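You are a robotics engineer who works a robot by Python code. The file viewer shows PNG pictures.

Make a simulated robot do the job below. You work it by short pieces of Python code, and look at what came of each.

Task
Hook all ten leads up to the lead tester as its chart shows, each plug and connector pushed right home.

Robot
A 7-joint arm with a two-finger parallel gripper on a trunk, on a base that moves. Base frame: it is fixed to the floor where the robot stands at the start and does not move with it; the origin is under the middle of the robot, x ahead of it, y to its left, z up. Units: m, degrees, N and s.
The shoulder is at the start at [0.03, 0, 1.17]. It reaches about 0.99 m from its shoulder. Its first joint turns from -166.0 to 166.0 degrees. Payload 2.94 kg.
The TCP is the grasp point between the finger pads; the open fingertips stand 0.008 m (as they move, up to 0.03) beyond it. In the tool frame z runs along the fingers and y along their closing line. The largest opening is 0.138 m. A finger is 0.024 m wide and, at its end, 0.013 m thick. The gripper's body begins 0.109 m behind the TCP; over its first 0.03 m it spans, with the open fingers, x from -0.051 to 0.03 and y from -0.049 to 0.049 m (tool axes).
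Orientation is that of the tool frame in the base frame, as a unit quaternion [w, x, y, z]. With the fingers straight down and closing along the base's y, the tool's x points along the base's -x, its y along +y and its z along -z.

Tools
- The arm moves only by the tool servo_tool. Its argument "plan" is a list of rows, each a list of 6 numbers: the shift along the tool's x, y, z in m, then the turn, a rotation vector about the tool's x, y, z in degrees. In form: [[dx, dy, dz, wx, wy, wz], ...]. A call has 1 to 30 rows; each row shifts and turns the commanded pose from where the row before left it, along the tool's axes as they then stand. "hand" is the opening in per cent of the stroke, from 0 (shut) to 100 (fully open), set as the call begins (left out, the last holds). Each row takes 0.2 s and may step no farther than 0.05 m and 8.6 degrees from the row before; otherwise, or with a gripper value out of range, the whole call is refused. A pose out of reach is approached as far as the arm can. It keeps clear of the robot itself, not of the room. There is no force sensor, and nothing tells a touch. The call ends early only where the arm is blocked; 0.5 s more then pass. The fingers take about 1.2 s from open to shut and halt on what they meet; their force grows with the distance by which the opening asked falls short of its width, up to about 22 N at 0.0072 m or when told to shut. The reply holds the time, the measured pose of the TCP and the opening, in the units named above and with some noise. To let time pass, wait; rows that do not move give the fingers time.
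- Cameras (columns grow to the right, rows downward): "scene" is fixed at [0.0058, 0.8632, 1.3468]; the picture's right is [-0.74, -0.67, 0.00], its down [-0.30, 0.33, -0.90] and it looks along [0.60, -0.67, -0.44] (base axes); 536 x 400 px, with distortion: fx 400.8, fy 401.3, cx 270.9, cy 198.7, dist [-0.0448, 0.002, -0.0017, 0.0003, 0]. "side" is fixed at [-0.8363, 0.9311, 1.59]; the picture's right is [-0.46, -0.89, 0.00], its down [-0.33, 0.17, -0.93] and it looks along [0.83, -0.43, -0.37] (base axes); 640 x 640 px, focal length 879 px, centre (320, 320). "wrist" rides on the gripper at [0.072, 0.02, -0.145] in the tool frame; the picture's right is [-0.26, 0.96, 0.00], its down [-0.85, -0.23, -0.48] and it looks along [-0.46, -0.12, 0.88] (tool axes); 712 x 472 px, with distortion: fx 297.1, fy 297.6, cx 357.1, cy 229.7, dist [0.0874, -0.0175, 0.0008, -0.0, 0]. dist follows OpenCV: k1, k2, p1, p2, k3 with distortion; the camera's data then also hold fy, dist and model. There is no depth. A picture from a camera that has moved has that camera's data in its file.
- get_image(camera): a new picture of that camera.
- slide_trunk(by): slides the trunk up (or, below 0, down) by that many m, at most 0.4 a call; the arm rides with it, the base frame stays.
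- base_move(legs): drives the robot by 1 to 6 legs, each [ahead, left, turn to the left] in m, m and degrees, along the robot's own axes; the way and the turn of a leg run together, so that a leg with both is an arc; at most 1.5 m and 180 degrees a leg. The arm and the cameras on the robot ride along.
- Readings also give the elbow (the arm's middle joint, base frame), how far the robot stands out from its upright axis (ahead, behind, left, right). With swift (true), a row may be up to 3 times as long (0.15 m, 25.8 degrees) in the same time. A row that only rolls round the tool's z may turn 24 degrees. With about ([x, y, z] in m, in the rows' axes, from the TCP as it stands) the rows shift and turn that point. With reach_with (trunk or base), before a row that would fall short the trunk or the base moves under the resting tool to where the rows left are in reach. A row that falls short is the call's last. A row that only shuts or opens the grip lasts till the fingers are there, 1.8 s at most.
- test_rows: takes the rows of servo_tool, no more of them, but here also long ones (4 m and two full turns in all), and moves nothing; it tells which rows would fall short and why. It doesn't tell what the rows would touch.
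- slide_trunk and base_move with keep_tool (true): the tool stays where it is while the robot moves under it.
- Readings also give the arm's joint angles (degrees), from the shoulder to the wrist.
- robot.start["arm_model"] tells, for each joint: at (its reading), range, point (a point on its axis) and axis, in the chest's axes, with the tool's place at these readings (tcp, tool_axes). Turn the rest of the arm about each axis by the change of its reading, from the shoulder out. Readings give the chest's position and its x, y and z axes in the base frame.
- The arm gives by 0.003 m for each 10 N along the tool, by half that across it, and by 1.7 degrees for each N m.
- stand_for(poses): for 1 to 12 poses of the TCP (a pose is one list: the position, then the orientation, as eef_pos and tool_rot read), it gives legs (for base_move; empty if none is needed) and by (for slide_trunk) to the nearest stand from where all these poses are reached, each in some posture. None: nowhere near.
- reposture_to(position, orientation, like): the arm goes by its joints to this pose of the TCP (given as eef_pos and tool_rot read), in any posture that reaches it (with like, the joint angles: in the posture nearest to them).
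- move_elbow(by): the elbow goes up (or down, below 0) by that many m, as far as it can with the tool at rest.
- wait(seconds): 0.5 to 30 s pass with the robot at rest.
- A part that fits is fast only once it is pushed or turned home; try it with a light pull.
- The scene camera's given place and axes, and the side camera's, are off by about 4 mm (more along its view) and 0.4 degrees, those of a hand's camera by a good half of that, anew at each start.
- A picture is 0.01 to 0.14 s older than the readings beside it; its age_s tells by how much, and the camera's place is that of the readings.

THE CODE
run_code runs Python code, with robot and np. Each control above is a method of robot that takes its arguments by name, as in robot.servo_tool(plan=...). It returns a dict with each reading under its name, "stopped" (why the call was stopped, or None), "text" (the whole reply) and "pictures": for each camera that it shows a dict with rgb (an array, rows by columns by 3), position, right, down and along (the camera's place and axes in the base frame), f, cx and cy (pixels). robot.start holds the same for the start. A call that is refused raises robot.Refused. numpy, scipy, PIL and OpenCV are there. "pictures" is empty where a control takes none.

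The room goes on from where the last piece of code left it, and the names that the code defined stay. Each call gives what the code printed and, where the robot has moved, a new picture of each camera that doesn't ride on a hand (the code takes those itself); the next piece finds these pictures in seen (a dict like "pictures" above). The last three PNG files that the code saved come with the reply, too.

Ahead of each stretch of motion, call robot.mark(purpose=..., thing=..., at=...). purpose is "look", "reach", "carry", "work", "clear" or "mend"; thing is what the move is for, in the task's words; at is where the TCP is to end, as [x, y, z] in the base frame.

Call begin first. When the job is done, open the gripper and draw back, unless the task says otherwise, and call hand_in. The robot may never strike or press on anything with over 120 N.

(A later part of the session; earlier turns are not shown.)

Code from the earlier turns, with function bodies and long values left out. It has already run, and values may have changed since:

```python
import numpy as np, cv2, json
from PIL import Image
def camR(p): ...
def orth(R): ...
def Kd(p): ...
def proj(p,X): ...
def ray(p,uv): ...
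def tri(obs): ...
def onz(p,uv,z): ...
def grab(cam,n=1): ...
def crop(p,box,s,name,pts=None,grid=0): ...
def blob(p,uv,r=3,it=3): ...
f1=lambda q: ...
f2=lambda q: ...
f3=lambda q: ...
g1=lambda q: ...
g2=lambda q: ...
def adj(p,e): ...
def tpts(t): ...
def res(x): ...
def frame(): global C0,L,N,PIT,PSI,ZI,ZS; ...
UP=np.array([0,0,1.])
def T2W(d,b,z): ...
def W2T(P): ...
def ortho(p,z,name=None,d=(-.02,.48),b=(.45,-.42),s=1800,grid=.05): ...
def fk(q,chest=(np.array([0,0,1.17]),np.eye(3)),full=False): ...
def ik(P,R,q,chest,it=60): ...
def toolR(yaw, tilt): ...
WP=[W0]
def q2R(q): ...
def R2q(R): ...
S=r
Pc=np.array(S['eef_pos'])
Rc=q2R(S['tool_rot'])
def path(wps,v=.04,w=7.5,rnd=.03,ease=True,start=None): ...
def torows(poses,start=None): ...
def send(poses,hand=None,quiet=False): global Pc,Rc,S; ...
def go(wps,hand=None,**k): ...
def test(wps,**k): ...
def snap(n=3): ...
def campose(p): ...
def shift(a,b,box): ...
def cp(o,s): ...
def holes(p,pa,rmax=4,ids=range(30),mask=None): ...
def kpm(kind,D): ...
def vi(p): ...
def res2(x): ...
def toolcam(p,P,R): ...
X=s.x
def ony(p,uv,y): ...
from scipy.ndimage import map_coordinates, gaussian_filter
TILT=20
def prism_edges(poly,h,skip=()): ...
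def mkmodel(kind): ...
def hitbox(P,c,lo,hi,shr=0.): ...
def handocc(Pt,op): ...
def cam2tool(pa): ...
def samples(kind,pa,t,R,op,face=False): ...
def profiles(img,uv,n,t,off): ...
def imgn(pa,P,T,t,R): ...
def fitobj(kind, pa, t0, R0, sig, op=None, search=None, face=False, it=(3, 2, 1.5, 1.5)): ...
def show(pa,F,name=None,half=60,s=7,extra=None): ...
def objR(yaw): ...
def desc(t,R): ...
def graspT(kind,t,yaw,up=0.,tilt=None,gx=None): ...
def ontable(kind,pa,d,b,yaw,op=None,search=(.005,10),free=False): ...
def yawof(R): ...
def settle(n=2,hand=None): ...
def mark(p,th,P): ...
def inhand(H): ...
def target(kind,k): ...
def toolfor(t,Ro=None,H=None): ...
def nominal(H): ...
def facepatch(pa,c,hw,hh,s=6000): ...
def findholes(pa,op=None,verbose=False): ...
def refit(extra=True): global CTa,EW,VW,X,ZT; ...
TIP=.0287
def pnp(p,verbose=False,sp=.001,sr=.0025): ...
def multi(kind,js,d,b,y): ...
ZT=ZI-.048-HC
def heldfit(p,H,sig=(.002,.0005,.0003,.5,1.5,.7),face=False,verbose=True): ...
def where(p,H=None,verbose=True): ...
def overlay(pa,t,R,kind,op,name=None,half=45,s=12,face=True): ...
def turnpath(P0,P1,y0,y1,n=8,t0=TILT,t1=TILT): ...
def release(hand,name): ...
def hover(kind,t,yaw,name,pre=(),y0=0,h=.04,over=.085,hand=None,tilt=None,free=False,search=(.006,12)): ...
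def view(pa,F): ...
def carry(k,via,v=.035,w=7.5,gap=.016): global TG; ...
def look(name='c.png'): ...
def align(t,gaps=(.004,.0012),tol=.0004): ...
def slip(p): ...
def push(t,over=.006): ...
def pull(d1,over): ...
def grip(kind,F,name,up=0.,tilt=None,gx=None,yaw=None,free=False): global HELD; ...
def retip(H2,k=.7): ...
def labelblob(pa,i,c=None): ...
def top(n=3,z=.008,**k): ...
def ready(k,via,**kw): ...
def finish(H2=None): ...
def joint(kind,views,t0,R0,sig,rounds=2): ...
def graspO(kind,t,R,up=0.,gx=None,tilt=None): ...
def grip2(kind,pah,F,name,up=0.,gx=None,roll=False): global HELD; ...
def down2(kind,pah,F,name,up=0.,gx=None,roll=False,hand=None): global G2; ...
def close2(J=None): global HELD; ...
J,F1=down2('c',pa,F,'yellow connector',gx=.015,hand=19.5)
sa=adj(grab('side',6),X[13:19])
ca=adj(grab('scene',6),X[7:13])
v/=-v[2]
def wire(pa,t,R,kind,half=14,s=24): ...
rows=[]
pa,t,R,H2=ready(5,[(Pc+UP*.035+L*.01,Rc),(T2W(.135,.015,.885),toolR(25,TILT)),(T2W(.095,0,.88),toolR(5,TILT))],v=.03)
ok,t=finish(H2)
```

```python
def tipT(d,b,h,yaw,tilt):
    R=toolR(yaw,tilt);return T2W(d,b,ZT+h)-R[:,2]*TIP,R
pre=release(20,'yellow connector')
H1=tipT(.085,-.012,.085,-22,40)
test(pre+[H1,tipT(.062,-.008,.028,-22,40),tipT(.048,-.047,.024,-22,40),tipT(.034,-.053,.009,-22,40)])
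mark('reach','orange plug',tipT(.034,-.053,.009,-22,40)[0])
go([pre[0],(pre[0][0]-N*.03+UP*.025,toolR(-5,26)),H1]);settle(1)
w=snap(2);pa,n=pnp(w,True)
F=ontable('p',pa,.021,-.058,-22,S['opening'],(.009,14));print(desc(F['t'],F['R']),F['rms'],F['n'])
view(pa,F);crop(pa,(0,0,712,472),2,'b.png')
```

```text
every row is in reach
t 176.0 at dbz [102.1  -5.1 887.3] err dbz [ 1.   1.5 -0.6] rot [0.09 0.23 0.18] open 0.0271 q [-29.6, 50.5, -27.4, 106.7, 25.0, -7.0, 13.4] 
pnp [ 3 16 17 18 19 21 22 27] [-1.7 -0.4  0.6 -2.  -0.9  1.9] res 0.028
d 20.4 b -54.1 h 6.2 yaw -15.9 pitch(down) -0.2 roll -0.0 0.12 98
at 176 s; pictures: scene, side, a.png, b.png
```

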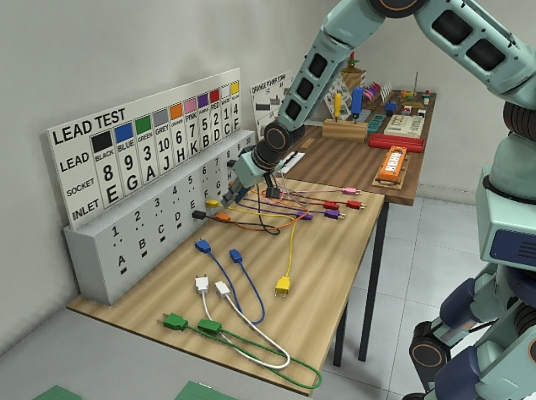

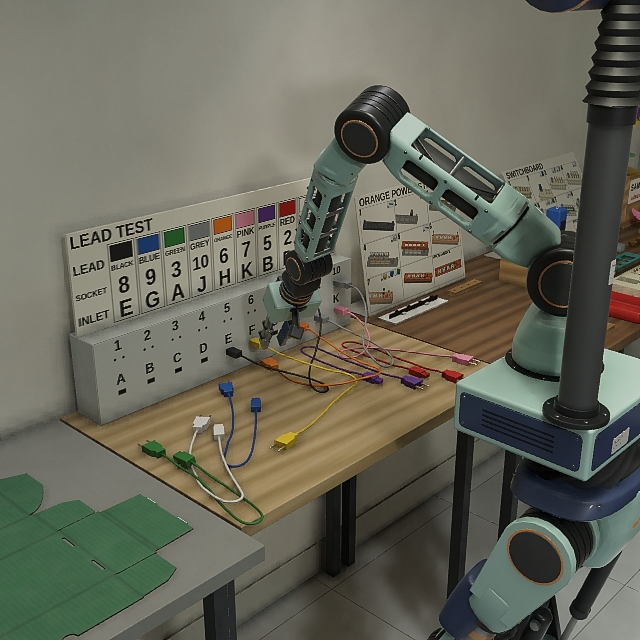

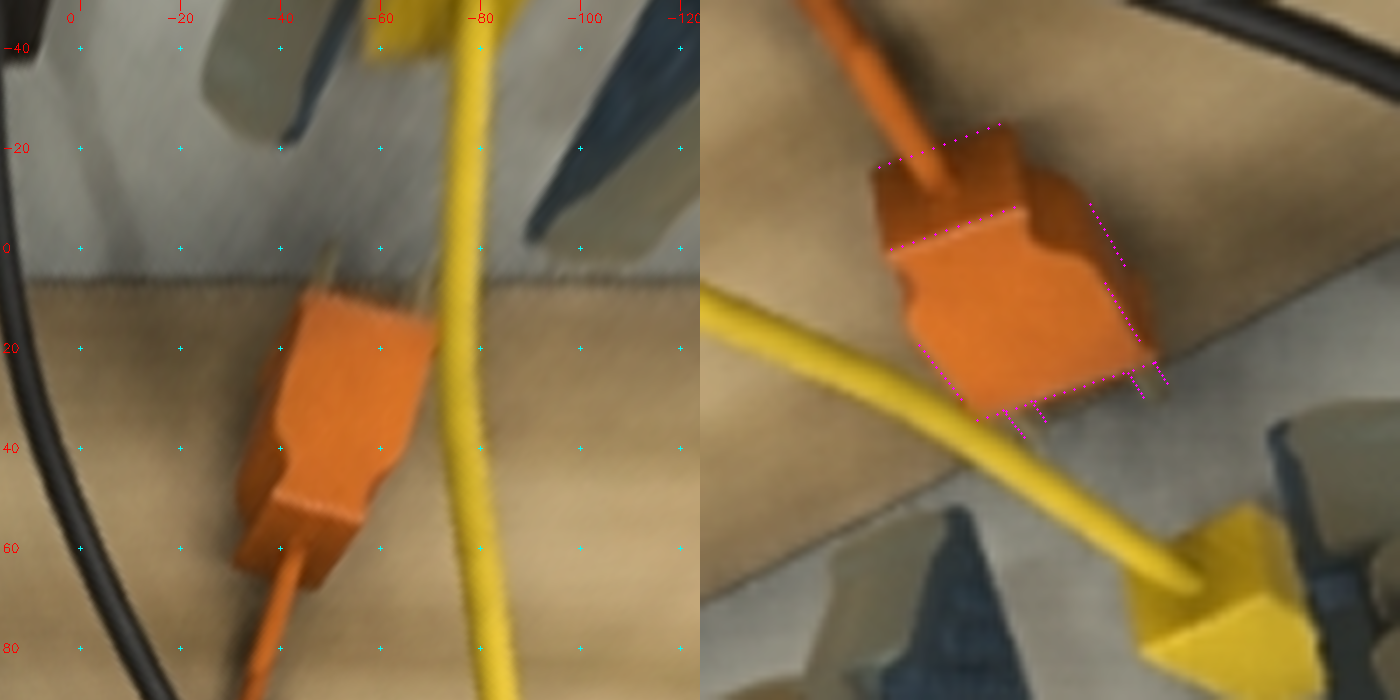

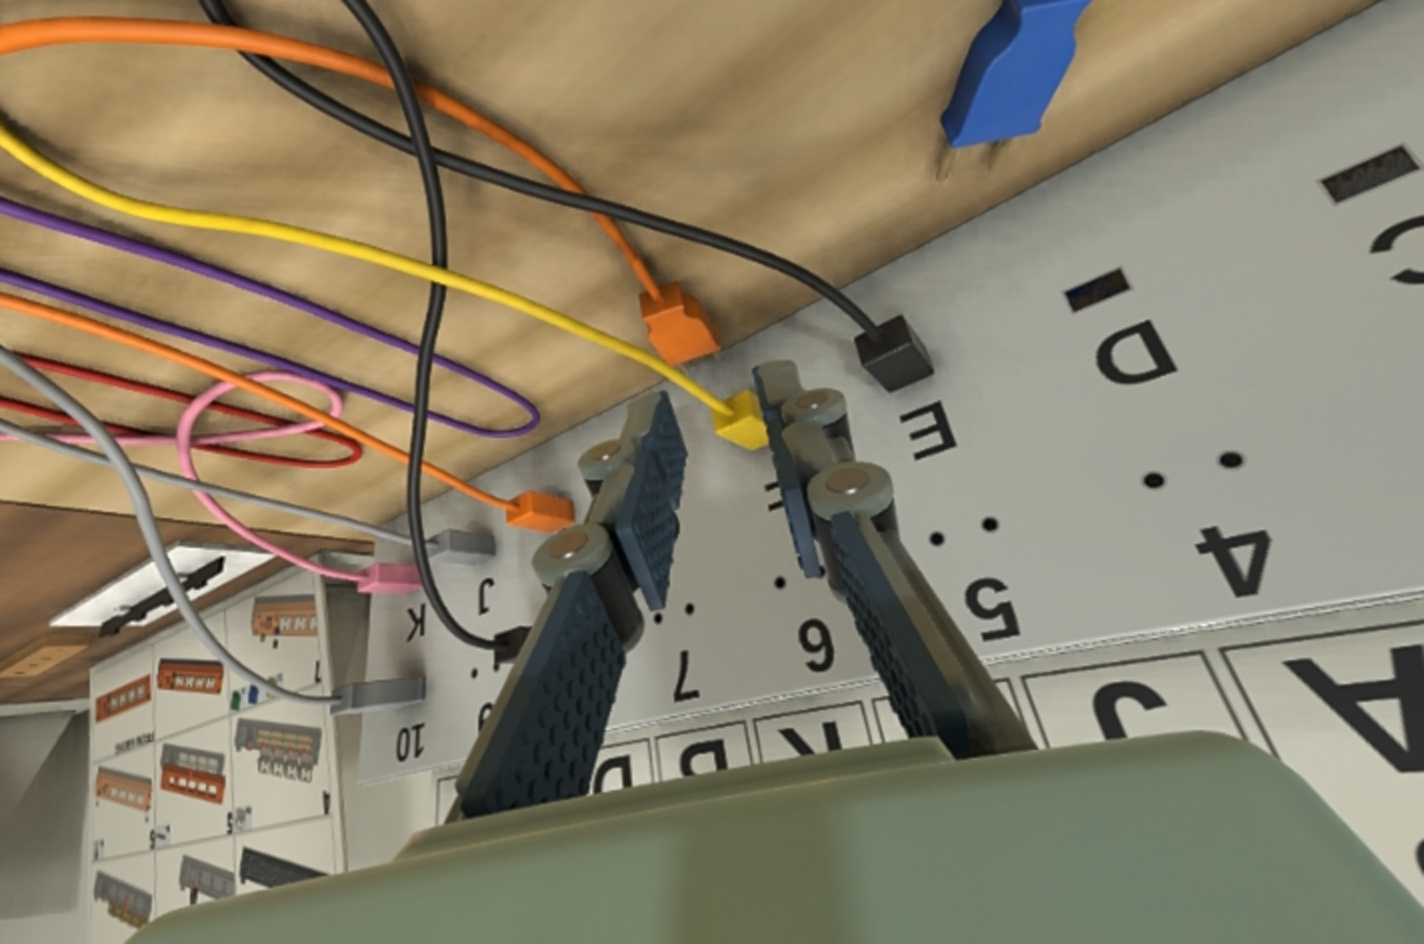

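```python
sa=adj(grab('side',4),X[13:19]);ca=adj(grab('scene',4),X[7:13])
def score(im,uv,col):
    c=np.stack([map_coordinates(im[...,k].astype(float),[uv[:,1],uv[:,0]],order=1) for k in range(3)],1)
    if col=='y': return (np.minimum(c[:,0],c[:,1]*1.15)-c[:,2])/c.sum(1)
    if col=='k': return -c.sum(1)/400
    if col=='o': return (c[:,0]-c[:,1])/c.sum(1)
def trace(pa,pts,col,hmax=.075):
    out=[]
    for q in pts:
        hs=np.arange(0,hmax,.001);P=np.array([onz(pa,(q[0]/2-.25,q[1]/2-.25),ZT+h)[0] for h in hs])
        sc=score(sa['rgb'],proj(sa,P),col)+score(ca['rgb'],proj(ca,P),col);k=sc.argmax();out.append((W2T(P[k])-[0,0,ZT])*1000)
    return np.round(out)
print(trace(pa,[(727,412),(690,385),(640,355),(570,325),(490,292),(400,265),(300,238),(200,218)],'y'))
print(trace(pa,[(878,338),(840,300),(790,268),(720,240),(620,212),(520,185),(330,110),(260,62)],'k'))
print(trace(pa,[(360,10),(405,90),(435,220),(430,340),(412,480)],'k',.13))
crop(sa,(215,325,345,410),10,'a.png')
```

```text
[[  -4.  -54.   34.]
 [  54.  -39.   48.]
 [  78.  -44.   42.]
 [ 105.  -53.   37.]
 [ 131.  -62.   33.]
 [ 149.  -80.   23.]
 [ 170.  -95.   18.]
 [ 188. -110.   14.]]
[[ 29.  32.  51.]
 [ 60.  30.  49.]
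 [ 79.  22.  42.]
 [101.   9.  37.]
 [123. -11.  28.]
 [143. -31.  19.]
 [181. -57.   7.]
 [195. -62.   0.]]
[[ 197.  -11.   36.]
 [ 181.  -25.   27.]
 [ 154.  -55.   25.]
 [ 136.  -85.   43.]
 [ 116. -127.   73.]]
at 176 s; pictures: a.png
```

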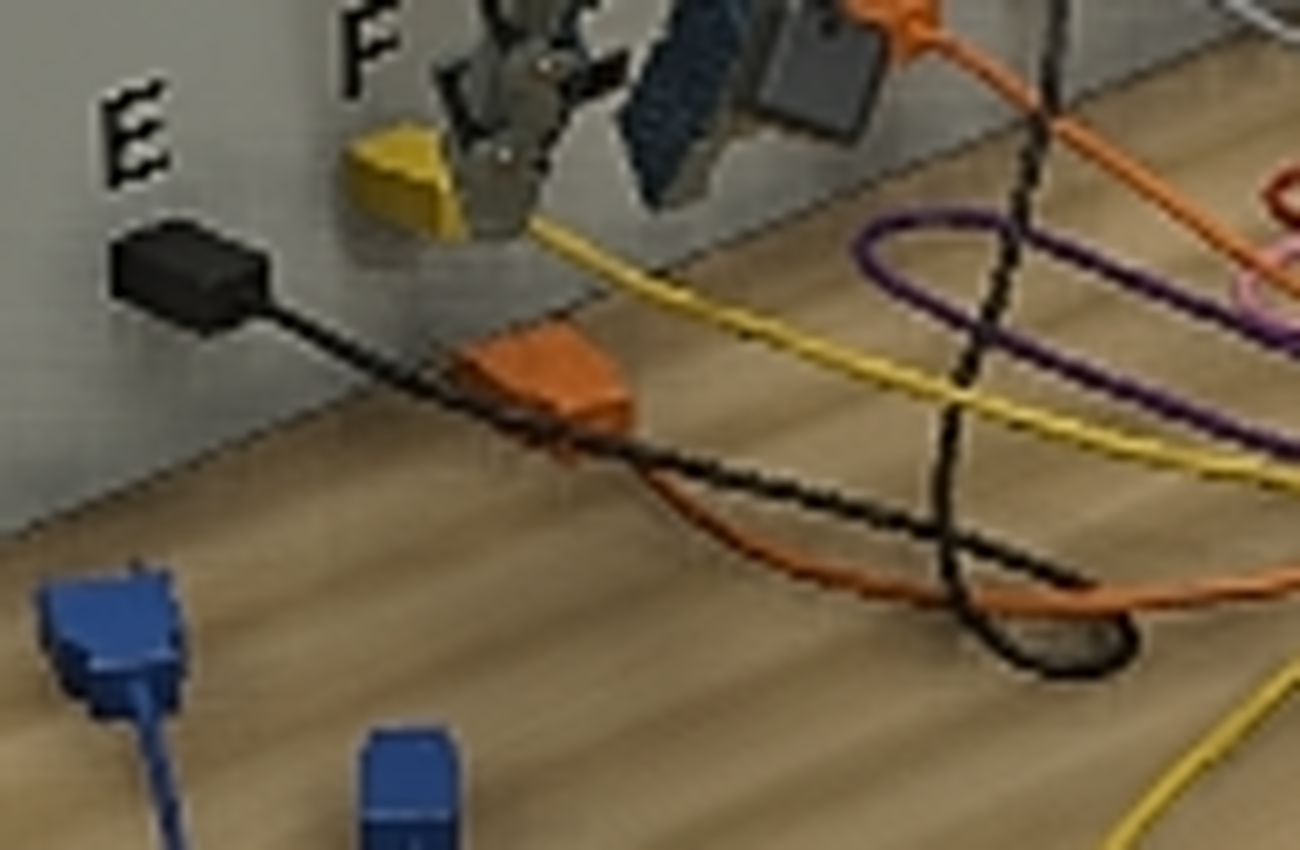

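```python
go([tipT(.070,-.007,.056,-16,40),tipT(.056,-.009,.027,-16,40)],v=.02,rnd=.005)
go([tipT(.047,-.047,.025,-16,40)],hand=25,v=.012);settle(1)
w=snap(2);pa,n=pnp(w,True)
F=ontable('p',pa,.0204,-.0541,-16,S['opening'],(.005,8));print(desc(F['t'],F['R']),F['rms'],F['n'])
view(pa,F);crop(pa,(0,0,712,472),2,'b.png')
```

```text
t 177.7 at dbz [ 73.7  -3.9 829.3] err dbz [ 0.7  1.1 -0.7] rot [-0.3   0.22 -0.1 ] open 0.0271 q [-20.2, 58.2, -18.6, 99.2, 18.7, -11.7, 11.5] 
t 179.1 at dbz [ 64.7 -41.9 827.3] err dbz [ 1.7 -0.1 -1.5] rot [-0.19  0.22 -0.06] open 0.0339 q [-13.2, 58.4, -15.4, 97.7, 14.1, -12.1, 10.4] 
pnp [18 19] [-1.4  0.6  0.3  0.5  1.5 -0.7] res 0.004
d 20.5 b -53.7 h 6.4 yaw -16.8 pitch(down) -0.4 roll -0.1 0.18 88
at 179 s; pictures: scene, side, a.png, b.png
```

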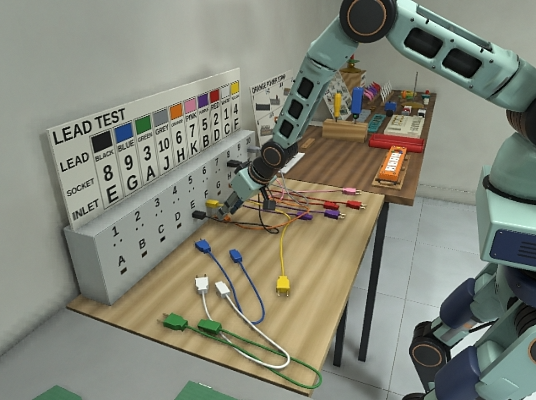

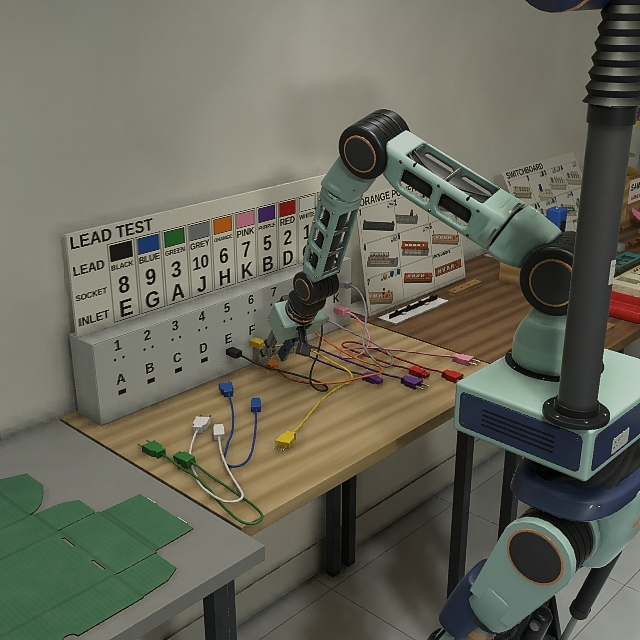

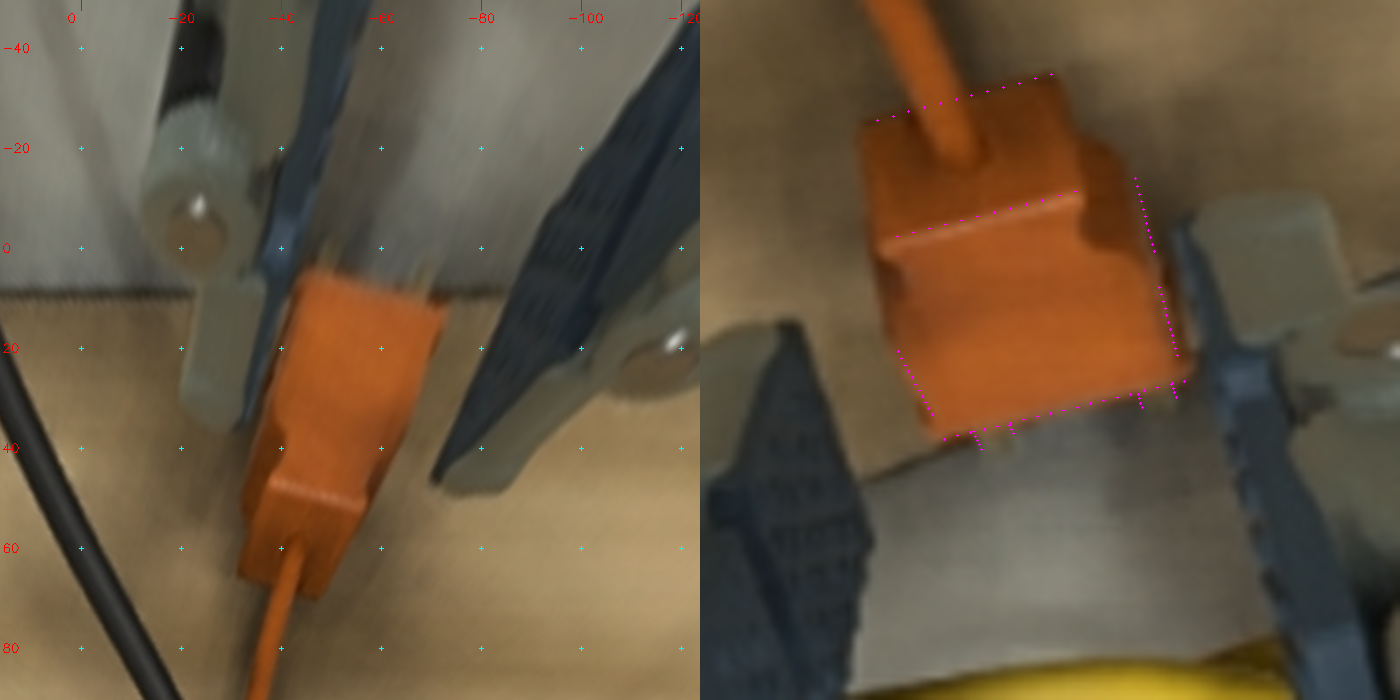

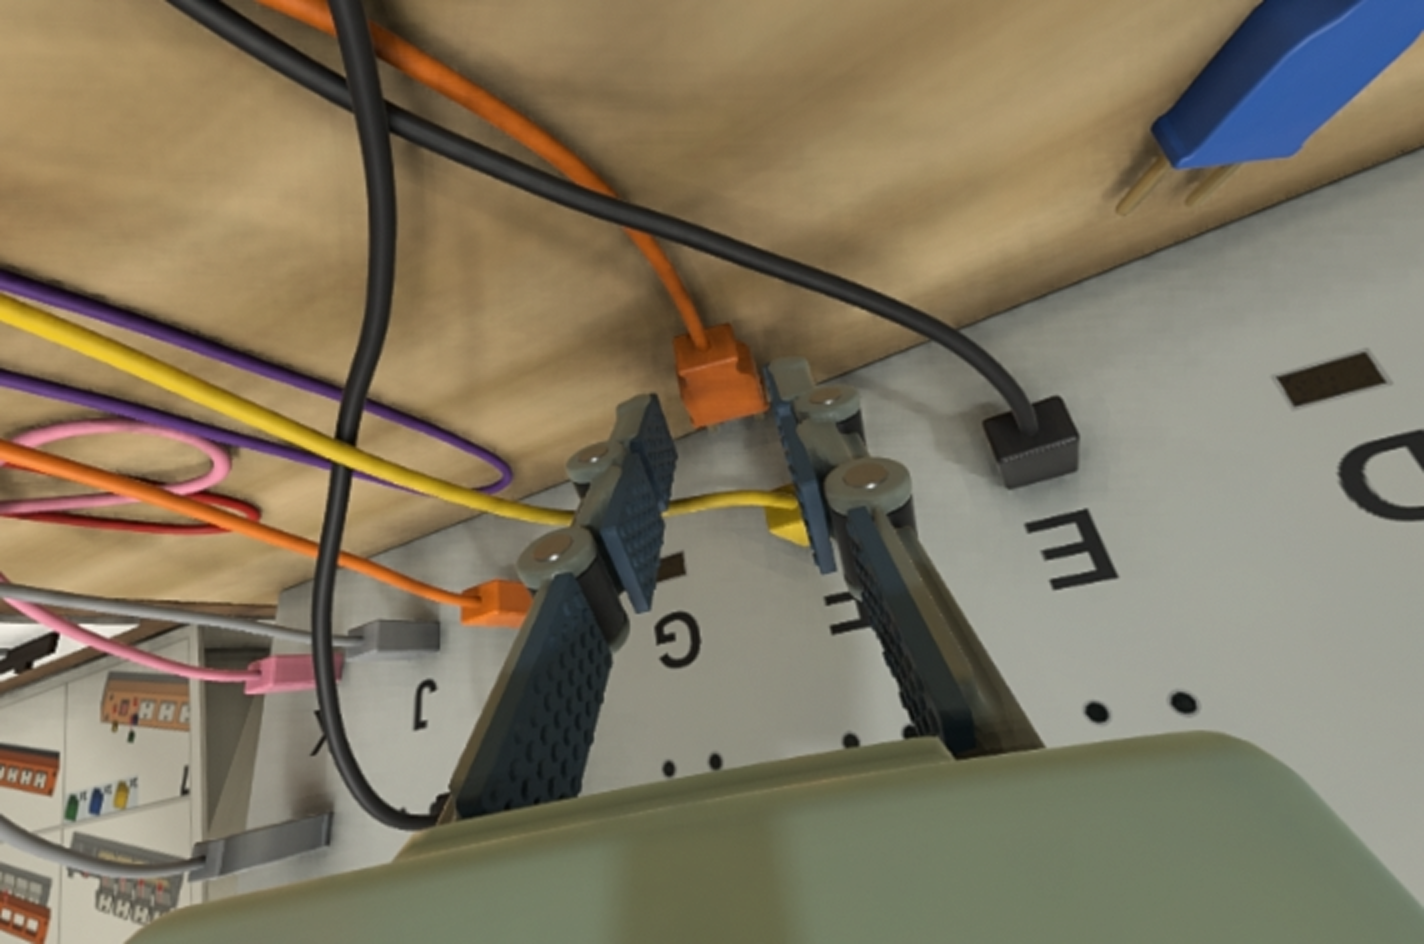

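```python
import inspect
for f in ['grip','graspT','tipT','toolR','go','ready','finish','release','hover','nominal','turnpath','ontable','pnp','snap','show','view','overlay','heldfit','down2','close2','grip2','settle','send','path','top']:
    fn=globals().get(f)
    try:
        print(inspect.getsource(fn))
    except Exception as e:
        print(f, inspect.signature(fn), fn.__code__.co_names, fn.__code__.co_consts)
print(W2T(Pc),F)
```

```text
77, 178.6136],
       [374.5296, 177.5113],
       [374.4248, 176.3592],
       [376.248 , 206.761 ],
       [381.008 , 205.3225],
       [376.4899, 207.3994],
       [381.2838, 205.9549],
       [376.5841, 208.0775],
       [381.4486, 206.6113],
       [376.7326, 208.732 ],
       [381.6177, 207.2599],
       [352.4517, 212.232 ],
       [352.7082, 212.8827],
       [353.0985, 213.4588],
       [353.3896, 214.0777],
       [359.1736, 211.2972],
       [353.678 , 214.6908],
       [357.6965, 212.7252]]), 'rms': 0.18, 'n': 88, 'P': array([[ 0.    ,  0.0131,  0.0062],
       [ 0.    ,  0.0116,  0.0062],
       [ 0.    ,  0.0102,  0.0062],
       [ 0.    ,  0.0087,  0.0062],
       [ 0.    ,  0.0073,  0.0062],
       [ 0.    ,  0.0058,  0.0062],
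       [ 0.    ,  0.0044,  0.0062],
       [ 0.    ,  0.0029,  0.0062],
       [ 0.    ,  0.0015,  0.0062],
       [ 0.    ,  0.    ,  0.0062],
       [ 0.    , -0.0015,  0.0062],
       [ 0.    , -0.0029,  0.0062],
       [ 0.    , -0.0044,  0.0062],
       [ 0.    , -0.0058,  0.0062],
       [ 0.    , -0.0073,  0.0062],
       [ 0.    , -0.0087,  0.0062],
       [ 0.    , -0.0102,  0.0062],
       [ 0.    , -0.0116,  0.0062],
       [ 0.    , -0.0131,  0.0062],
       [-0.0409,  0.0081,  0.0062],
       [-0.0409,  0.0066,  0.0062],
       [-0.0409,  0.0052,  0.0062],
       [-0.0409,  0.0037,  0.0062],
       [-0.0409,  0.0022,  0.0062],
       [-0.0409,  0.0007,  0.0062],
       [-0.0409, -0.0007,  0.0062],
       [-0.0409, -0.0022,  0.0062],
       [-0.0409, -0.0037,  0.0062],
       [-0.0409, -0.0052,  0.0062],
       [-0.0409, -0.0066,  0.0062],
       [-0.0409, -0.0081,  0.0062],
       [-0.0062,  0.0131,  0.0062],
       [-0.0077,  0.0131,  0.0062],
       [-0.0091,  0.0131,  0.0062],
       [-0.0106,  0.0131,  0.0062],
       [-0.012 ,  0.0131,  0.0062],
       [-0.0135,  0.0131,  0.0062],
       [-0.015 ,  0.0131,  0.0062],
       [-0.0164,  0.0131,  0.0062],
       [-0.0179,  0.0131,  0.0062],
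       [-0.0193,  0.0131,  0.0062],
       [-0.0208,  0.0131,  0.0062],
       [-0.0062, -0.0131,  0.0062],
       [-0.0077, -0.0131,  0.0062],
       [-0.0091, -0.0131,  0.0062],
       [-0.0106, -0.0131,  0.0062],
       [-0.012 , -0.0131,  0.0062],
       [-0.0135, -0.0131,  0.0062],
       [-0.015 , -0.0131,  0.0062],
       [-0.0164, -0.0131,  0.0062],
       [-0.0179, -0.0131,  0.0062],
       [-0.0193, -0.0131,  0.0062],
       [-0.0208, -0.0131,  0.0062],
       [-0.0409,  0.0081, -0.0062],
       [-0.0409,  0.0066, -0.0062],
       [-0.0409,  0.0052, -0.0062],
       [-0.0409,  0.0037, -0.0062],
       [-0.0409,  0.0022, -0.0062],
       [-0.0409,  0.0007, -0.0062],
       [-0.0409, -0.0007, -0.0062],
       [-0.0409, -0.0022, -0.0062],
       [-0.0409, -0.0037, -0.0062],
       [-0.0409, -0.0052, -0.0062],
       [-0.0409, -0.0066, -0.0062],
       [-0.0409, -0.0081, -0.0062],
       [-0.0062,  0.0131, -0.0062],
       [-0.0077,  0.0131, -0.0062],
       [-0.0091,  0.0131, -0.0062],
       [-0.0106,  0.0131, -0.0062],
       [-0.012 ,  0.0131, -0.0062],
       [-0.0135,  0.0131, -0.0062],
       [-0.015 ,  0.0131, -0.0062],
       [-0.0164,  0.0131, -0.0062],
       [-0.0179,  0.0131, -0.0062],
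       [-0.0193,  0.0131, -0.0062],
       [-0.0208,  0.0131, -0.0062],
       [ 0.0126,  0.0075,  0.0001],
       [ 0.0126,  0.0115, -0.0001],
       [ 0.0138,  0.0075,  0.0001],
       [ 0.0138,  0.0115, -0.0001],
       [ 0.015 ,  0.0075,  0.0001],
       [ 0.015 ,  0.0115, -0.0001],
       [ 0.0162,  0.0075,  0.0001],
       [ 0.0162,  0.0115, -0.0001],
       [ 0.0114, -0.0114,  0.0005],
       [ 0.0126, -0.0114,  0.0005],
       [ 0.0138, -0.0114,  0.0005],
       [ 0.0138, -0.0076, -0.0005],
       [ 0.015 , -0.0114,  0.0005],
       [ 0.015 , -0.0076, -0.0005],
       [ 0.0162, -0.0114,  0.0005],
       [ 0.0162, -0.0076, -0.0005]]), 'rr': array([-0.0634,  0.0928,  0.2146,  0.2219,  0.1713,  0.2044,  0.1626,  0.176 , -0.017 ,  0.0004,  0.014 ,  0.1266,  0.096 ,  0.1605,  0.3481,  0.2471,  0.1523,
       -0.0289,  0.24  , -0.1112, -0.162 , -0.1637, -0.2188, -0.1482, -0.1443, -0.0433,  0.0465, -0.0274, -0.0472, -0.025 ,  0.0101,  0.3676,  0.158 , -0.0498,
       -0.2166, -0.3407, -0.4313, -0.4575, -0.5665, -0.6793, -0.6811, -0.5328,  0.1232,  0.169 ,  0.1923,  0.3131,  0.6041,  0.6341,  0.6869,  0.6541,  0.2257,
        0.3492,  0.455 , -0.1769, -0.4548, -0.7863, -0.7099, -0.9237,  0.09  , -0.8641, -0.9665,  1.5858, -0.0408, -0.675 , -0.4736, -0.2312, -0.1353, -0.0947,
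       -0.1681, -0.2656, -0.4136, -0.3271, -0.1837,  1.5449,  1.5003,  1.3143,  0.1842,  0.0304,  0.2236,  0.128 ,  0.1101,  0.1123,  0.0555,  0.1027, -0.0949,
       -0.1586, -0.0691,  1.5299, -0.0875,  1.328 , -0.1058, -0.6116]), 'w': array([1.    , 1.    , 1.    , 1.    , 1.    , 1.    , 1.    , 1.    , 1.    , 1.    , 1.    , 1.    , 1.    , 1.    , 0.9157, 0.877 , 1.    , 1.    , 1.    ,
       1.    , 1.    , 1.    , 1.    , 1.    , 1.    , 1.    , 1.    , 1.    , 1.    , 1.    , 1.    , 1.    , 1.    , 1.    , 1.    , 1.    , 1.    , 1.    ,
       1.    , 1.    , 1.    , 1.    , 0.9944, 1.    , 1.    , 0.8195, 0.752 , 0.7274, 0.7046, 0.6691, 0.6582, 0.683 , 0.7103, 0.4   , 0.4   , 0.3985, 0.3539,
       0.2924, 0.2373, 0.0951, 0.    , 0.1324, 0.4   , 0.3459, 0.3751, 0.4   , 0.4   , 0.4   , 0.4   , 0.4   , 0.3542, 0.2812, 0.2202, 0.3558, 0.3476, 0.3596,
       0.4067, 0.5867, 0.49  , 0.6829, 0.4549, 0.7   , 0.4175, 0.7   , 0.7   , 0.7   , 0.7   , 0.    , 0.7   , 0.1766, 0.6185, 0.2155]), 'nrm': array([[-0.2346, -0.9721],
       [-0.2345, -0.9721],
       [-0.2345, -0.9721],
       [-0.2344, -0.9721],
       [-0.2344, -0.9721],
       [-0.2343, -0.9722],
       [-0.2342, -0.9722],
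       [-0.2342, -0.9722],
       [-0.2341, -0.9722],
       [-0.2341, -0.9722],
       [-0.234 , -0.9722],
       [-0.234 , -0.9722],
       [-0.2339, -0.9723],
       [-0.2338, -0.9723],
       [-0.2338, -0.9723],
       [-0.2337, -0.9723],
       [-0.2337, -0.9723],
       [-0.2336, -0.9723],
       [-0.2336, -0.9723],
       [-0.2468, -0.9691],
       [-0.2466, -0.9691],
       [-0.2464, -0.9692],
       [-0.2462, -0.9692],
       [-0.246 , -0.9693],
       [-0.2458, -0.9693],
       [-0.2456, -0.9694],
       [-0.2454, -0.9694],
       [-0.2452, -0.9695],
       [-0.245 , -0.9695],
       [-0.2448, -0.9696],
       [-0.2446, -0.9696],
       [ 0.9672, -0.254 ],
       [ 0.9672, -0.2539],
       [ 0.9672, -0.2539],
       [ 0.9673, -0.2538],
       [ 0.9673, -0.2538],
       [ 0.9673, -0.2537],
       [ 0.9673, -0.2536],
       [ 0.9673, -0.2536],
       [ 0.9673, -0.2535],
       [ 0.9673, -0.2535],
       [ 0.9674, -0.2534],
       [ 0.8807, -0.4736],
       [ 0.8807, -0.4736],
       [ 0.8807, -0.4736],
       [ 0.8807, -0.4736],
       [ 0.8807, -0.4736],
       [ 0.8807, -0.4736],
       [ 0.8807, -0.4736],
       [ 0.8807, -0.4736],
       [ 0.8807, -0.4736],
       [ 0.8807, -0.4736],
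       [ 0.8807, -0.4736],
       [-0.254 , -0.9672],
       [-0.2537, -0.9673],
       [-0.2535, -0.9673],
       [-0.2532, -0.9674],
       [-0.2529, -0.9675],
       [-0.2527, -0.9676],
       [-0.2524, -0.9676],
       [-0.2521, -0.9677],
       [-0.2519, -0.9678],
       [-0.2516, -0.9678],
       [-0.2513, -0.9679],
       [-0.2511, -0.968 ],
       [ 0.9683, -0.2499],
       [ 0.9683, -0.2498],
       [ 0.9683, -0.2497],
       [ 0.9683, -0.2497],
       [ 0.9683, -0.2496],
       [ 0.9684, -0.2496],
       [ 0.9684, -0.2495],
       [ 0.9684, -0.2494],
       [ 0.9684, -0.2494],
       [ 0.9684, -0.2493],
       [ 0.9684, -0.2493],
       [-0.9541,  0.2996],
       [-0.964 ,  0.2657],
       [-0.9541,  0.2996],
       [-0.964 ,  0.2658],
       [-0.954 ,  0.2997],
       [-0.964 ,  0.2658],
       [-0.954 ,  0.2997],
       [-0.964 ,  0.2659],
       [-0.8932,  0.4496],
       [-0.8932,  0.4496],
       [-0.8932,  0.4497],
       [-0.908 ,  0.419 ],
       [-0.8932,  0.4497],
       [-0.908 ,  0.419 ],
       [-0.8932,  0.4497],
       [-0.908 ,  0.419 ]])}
at 179 s; pictures: none, as the robot has not moved
```

```python
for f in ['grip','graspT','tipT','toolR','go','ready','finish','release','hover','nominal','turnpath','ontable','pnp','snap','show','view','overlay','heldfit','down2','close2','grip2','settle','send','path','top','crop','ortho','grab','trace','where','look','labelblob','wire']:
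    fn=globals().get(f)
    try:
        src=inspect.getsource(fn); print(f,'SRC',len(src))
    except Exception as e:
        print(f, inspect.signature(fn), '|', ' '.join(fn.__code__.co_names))
print(W2T(Pc),{k:(v if np.size(v)<10 else '...') for k,v in F.items()})
```

```text
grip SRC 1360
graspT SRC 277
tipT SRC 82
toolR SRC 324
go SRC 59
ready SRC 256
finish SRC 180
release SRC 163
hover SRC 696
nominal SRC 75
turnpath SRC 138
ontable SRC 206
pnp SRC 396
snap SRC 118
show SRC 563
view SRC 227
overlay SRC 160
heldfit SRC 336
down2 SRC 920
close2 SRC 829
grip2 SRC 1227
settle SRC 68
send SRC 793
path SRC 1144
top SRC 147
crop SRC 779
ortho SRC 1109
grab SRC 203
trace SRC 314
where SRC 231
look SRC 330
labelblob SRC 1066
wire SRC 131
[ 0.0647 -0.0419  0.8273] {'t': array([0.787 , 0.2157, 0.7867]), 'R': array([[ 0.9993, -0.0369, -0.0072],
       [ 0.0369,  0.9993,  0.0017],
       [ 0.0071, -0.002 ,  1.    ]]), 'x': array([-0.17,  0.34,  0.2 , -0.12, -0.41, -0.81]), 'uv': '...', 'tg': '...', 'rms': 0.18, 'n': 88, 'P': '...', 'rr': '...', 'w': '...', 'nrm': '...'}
at 179 s; pictures: none, as the robot has not moved
```

```python
w=snap(2);Image.fromarray(cv2.resize(w['rgb'],(1424,944),interpolation=cv2.INTER_CUBIC)).save('a.png')
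top()
```

```text
at 179 s; pictures: a.png, b.png, c.png
```

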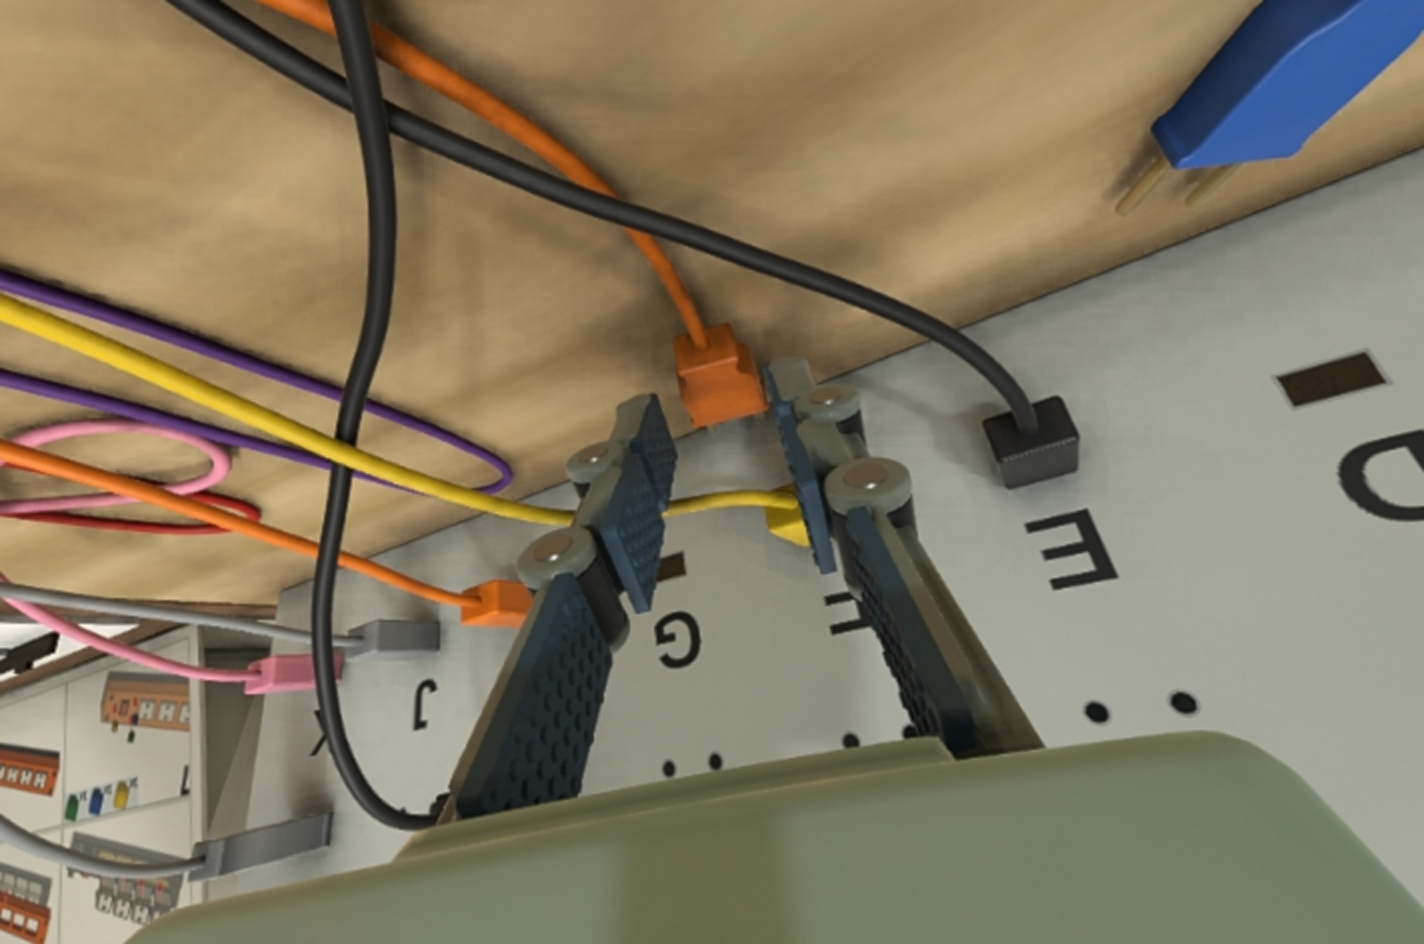

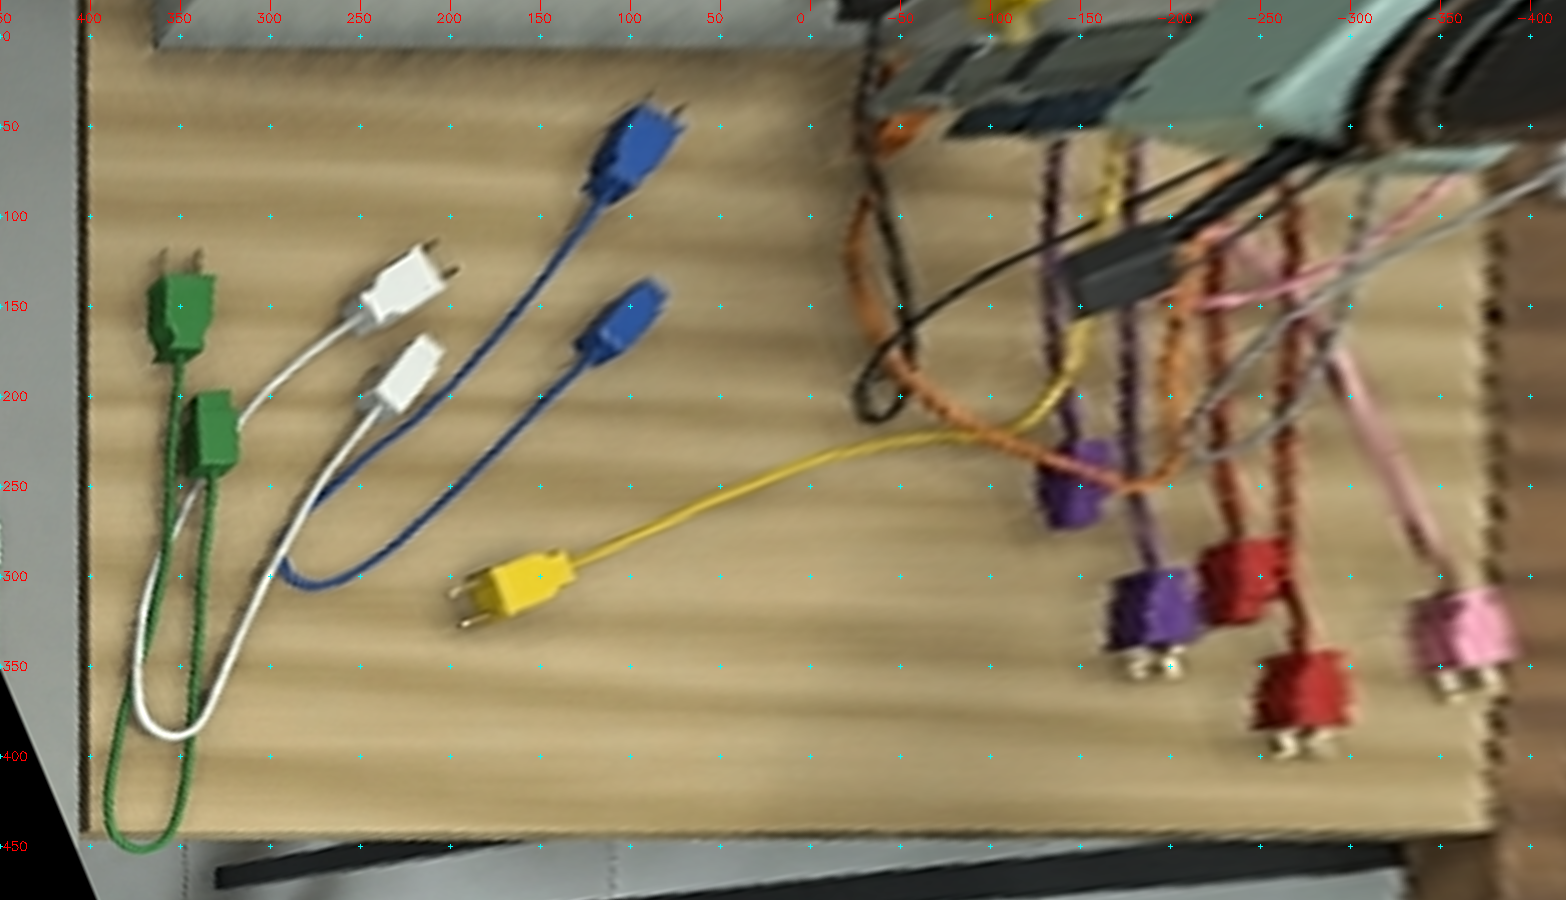

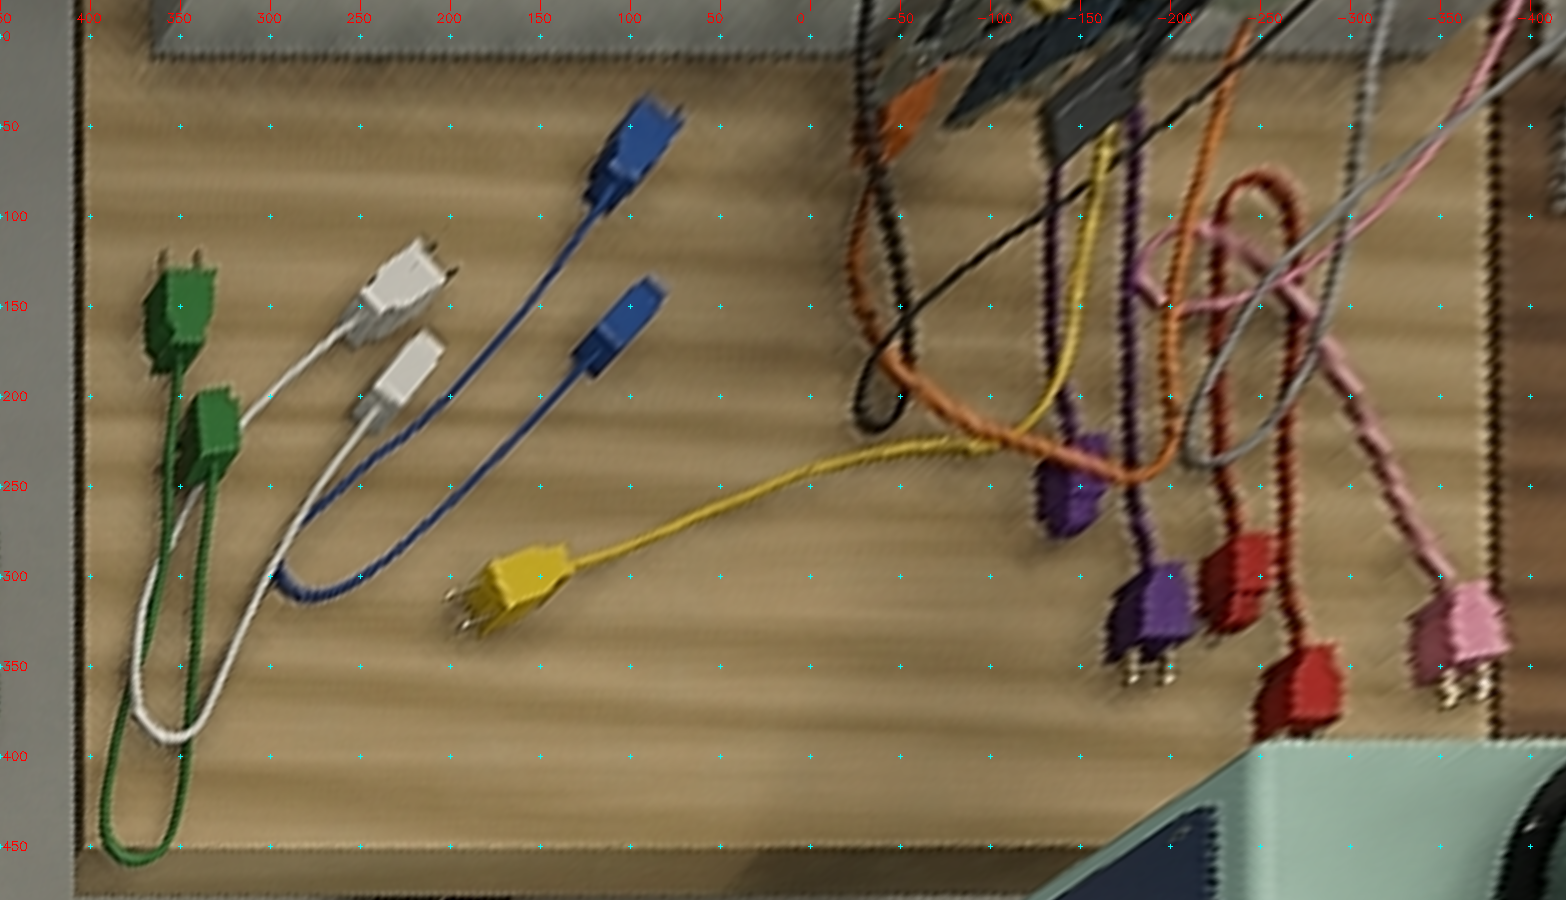

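```python
yaw=yawof(F['R']);G,RG=graspT('p',F['t'],yaw,tilt=40,gx=.0135)
ph=WP[-1];pah,n=pnp(ph,True);e=cam2tool(pah)[0]-ph['Pc'];print((W2T(Pc+e)-W2T(Pc))*1000,n,yaw)
F=ontable('p',pah,.0205,-.0537,yaw,S['opening'],(.003,4));print(desc(F['t'],F['R']),F['rms'])
yaw=yawof(F['R']);G,RG=graspT('p',F['t'],yaw,tilt=40,gx=.0135);G=G-.6*e
print('tool-frame step',Rc.T@(G-Pc)*1000)
mark('reach','orange plug',G)
send(path([(G-RG[:,2]*.008,RG),(G,RG)],v=.01,rnd=.003));settle(1)
w=snap(2);pa,n=pnp(w,True)
F1=ontable('p',pa,W2T(F['t'])[0],W2T(F['t'])[1],yaw,S['opening'],(.003,4));print(desc(F1['t'],F1['R']),F1['rms'])
pt,Rt=cam2tool(pa);print(inhand(dict(t=Rt.T@(F1['t']-pt),R=Rt.T@F1['R'],tilt=40)))
show(pa,F1,'b.png',half=60,s=7)
Image.fromarray(cv2.resize(w['rgb'],(1424,944),interpolation=cv2.INTER_CUBIC)).save('a.png')
```

```text
pnp [18 19] [-1.4  0.5  0.3  0.5  1.4 -0.8] res 0.004
[ 0.9971 -0.2862 -1.2199] 2 -16.808836116175492
d 20.6 b -53.7 h 6.4 yaw -16.8 pitch(down) -0.4 roll -0.1 0.17
tool-frame step [-0.9583  1.6116 21.1092]
t 180.4 at dbz [ 50.5 -44.3 811.7] err dbz [ 2.3  1.5 -1. ] rot [-0.21  0.12  0.12] open 0.0339 q [-13.3, 61.8, -16.0, 93.4, 15.2, -10.9, 10.8] 
d 19.8 b -54.8 h 6.5 yaw -16.2 pitch(down) -0.5 roll -0.1 0.31
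in hand: fwd 15.44 left 0.08 up -2.15 yaw 0.5 pitch(down) -0.8 roll 0.1
at 181 s; pictures: scene, side, b.png, a.png
```

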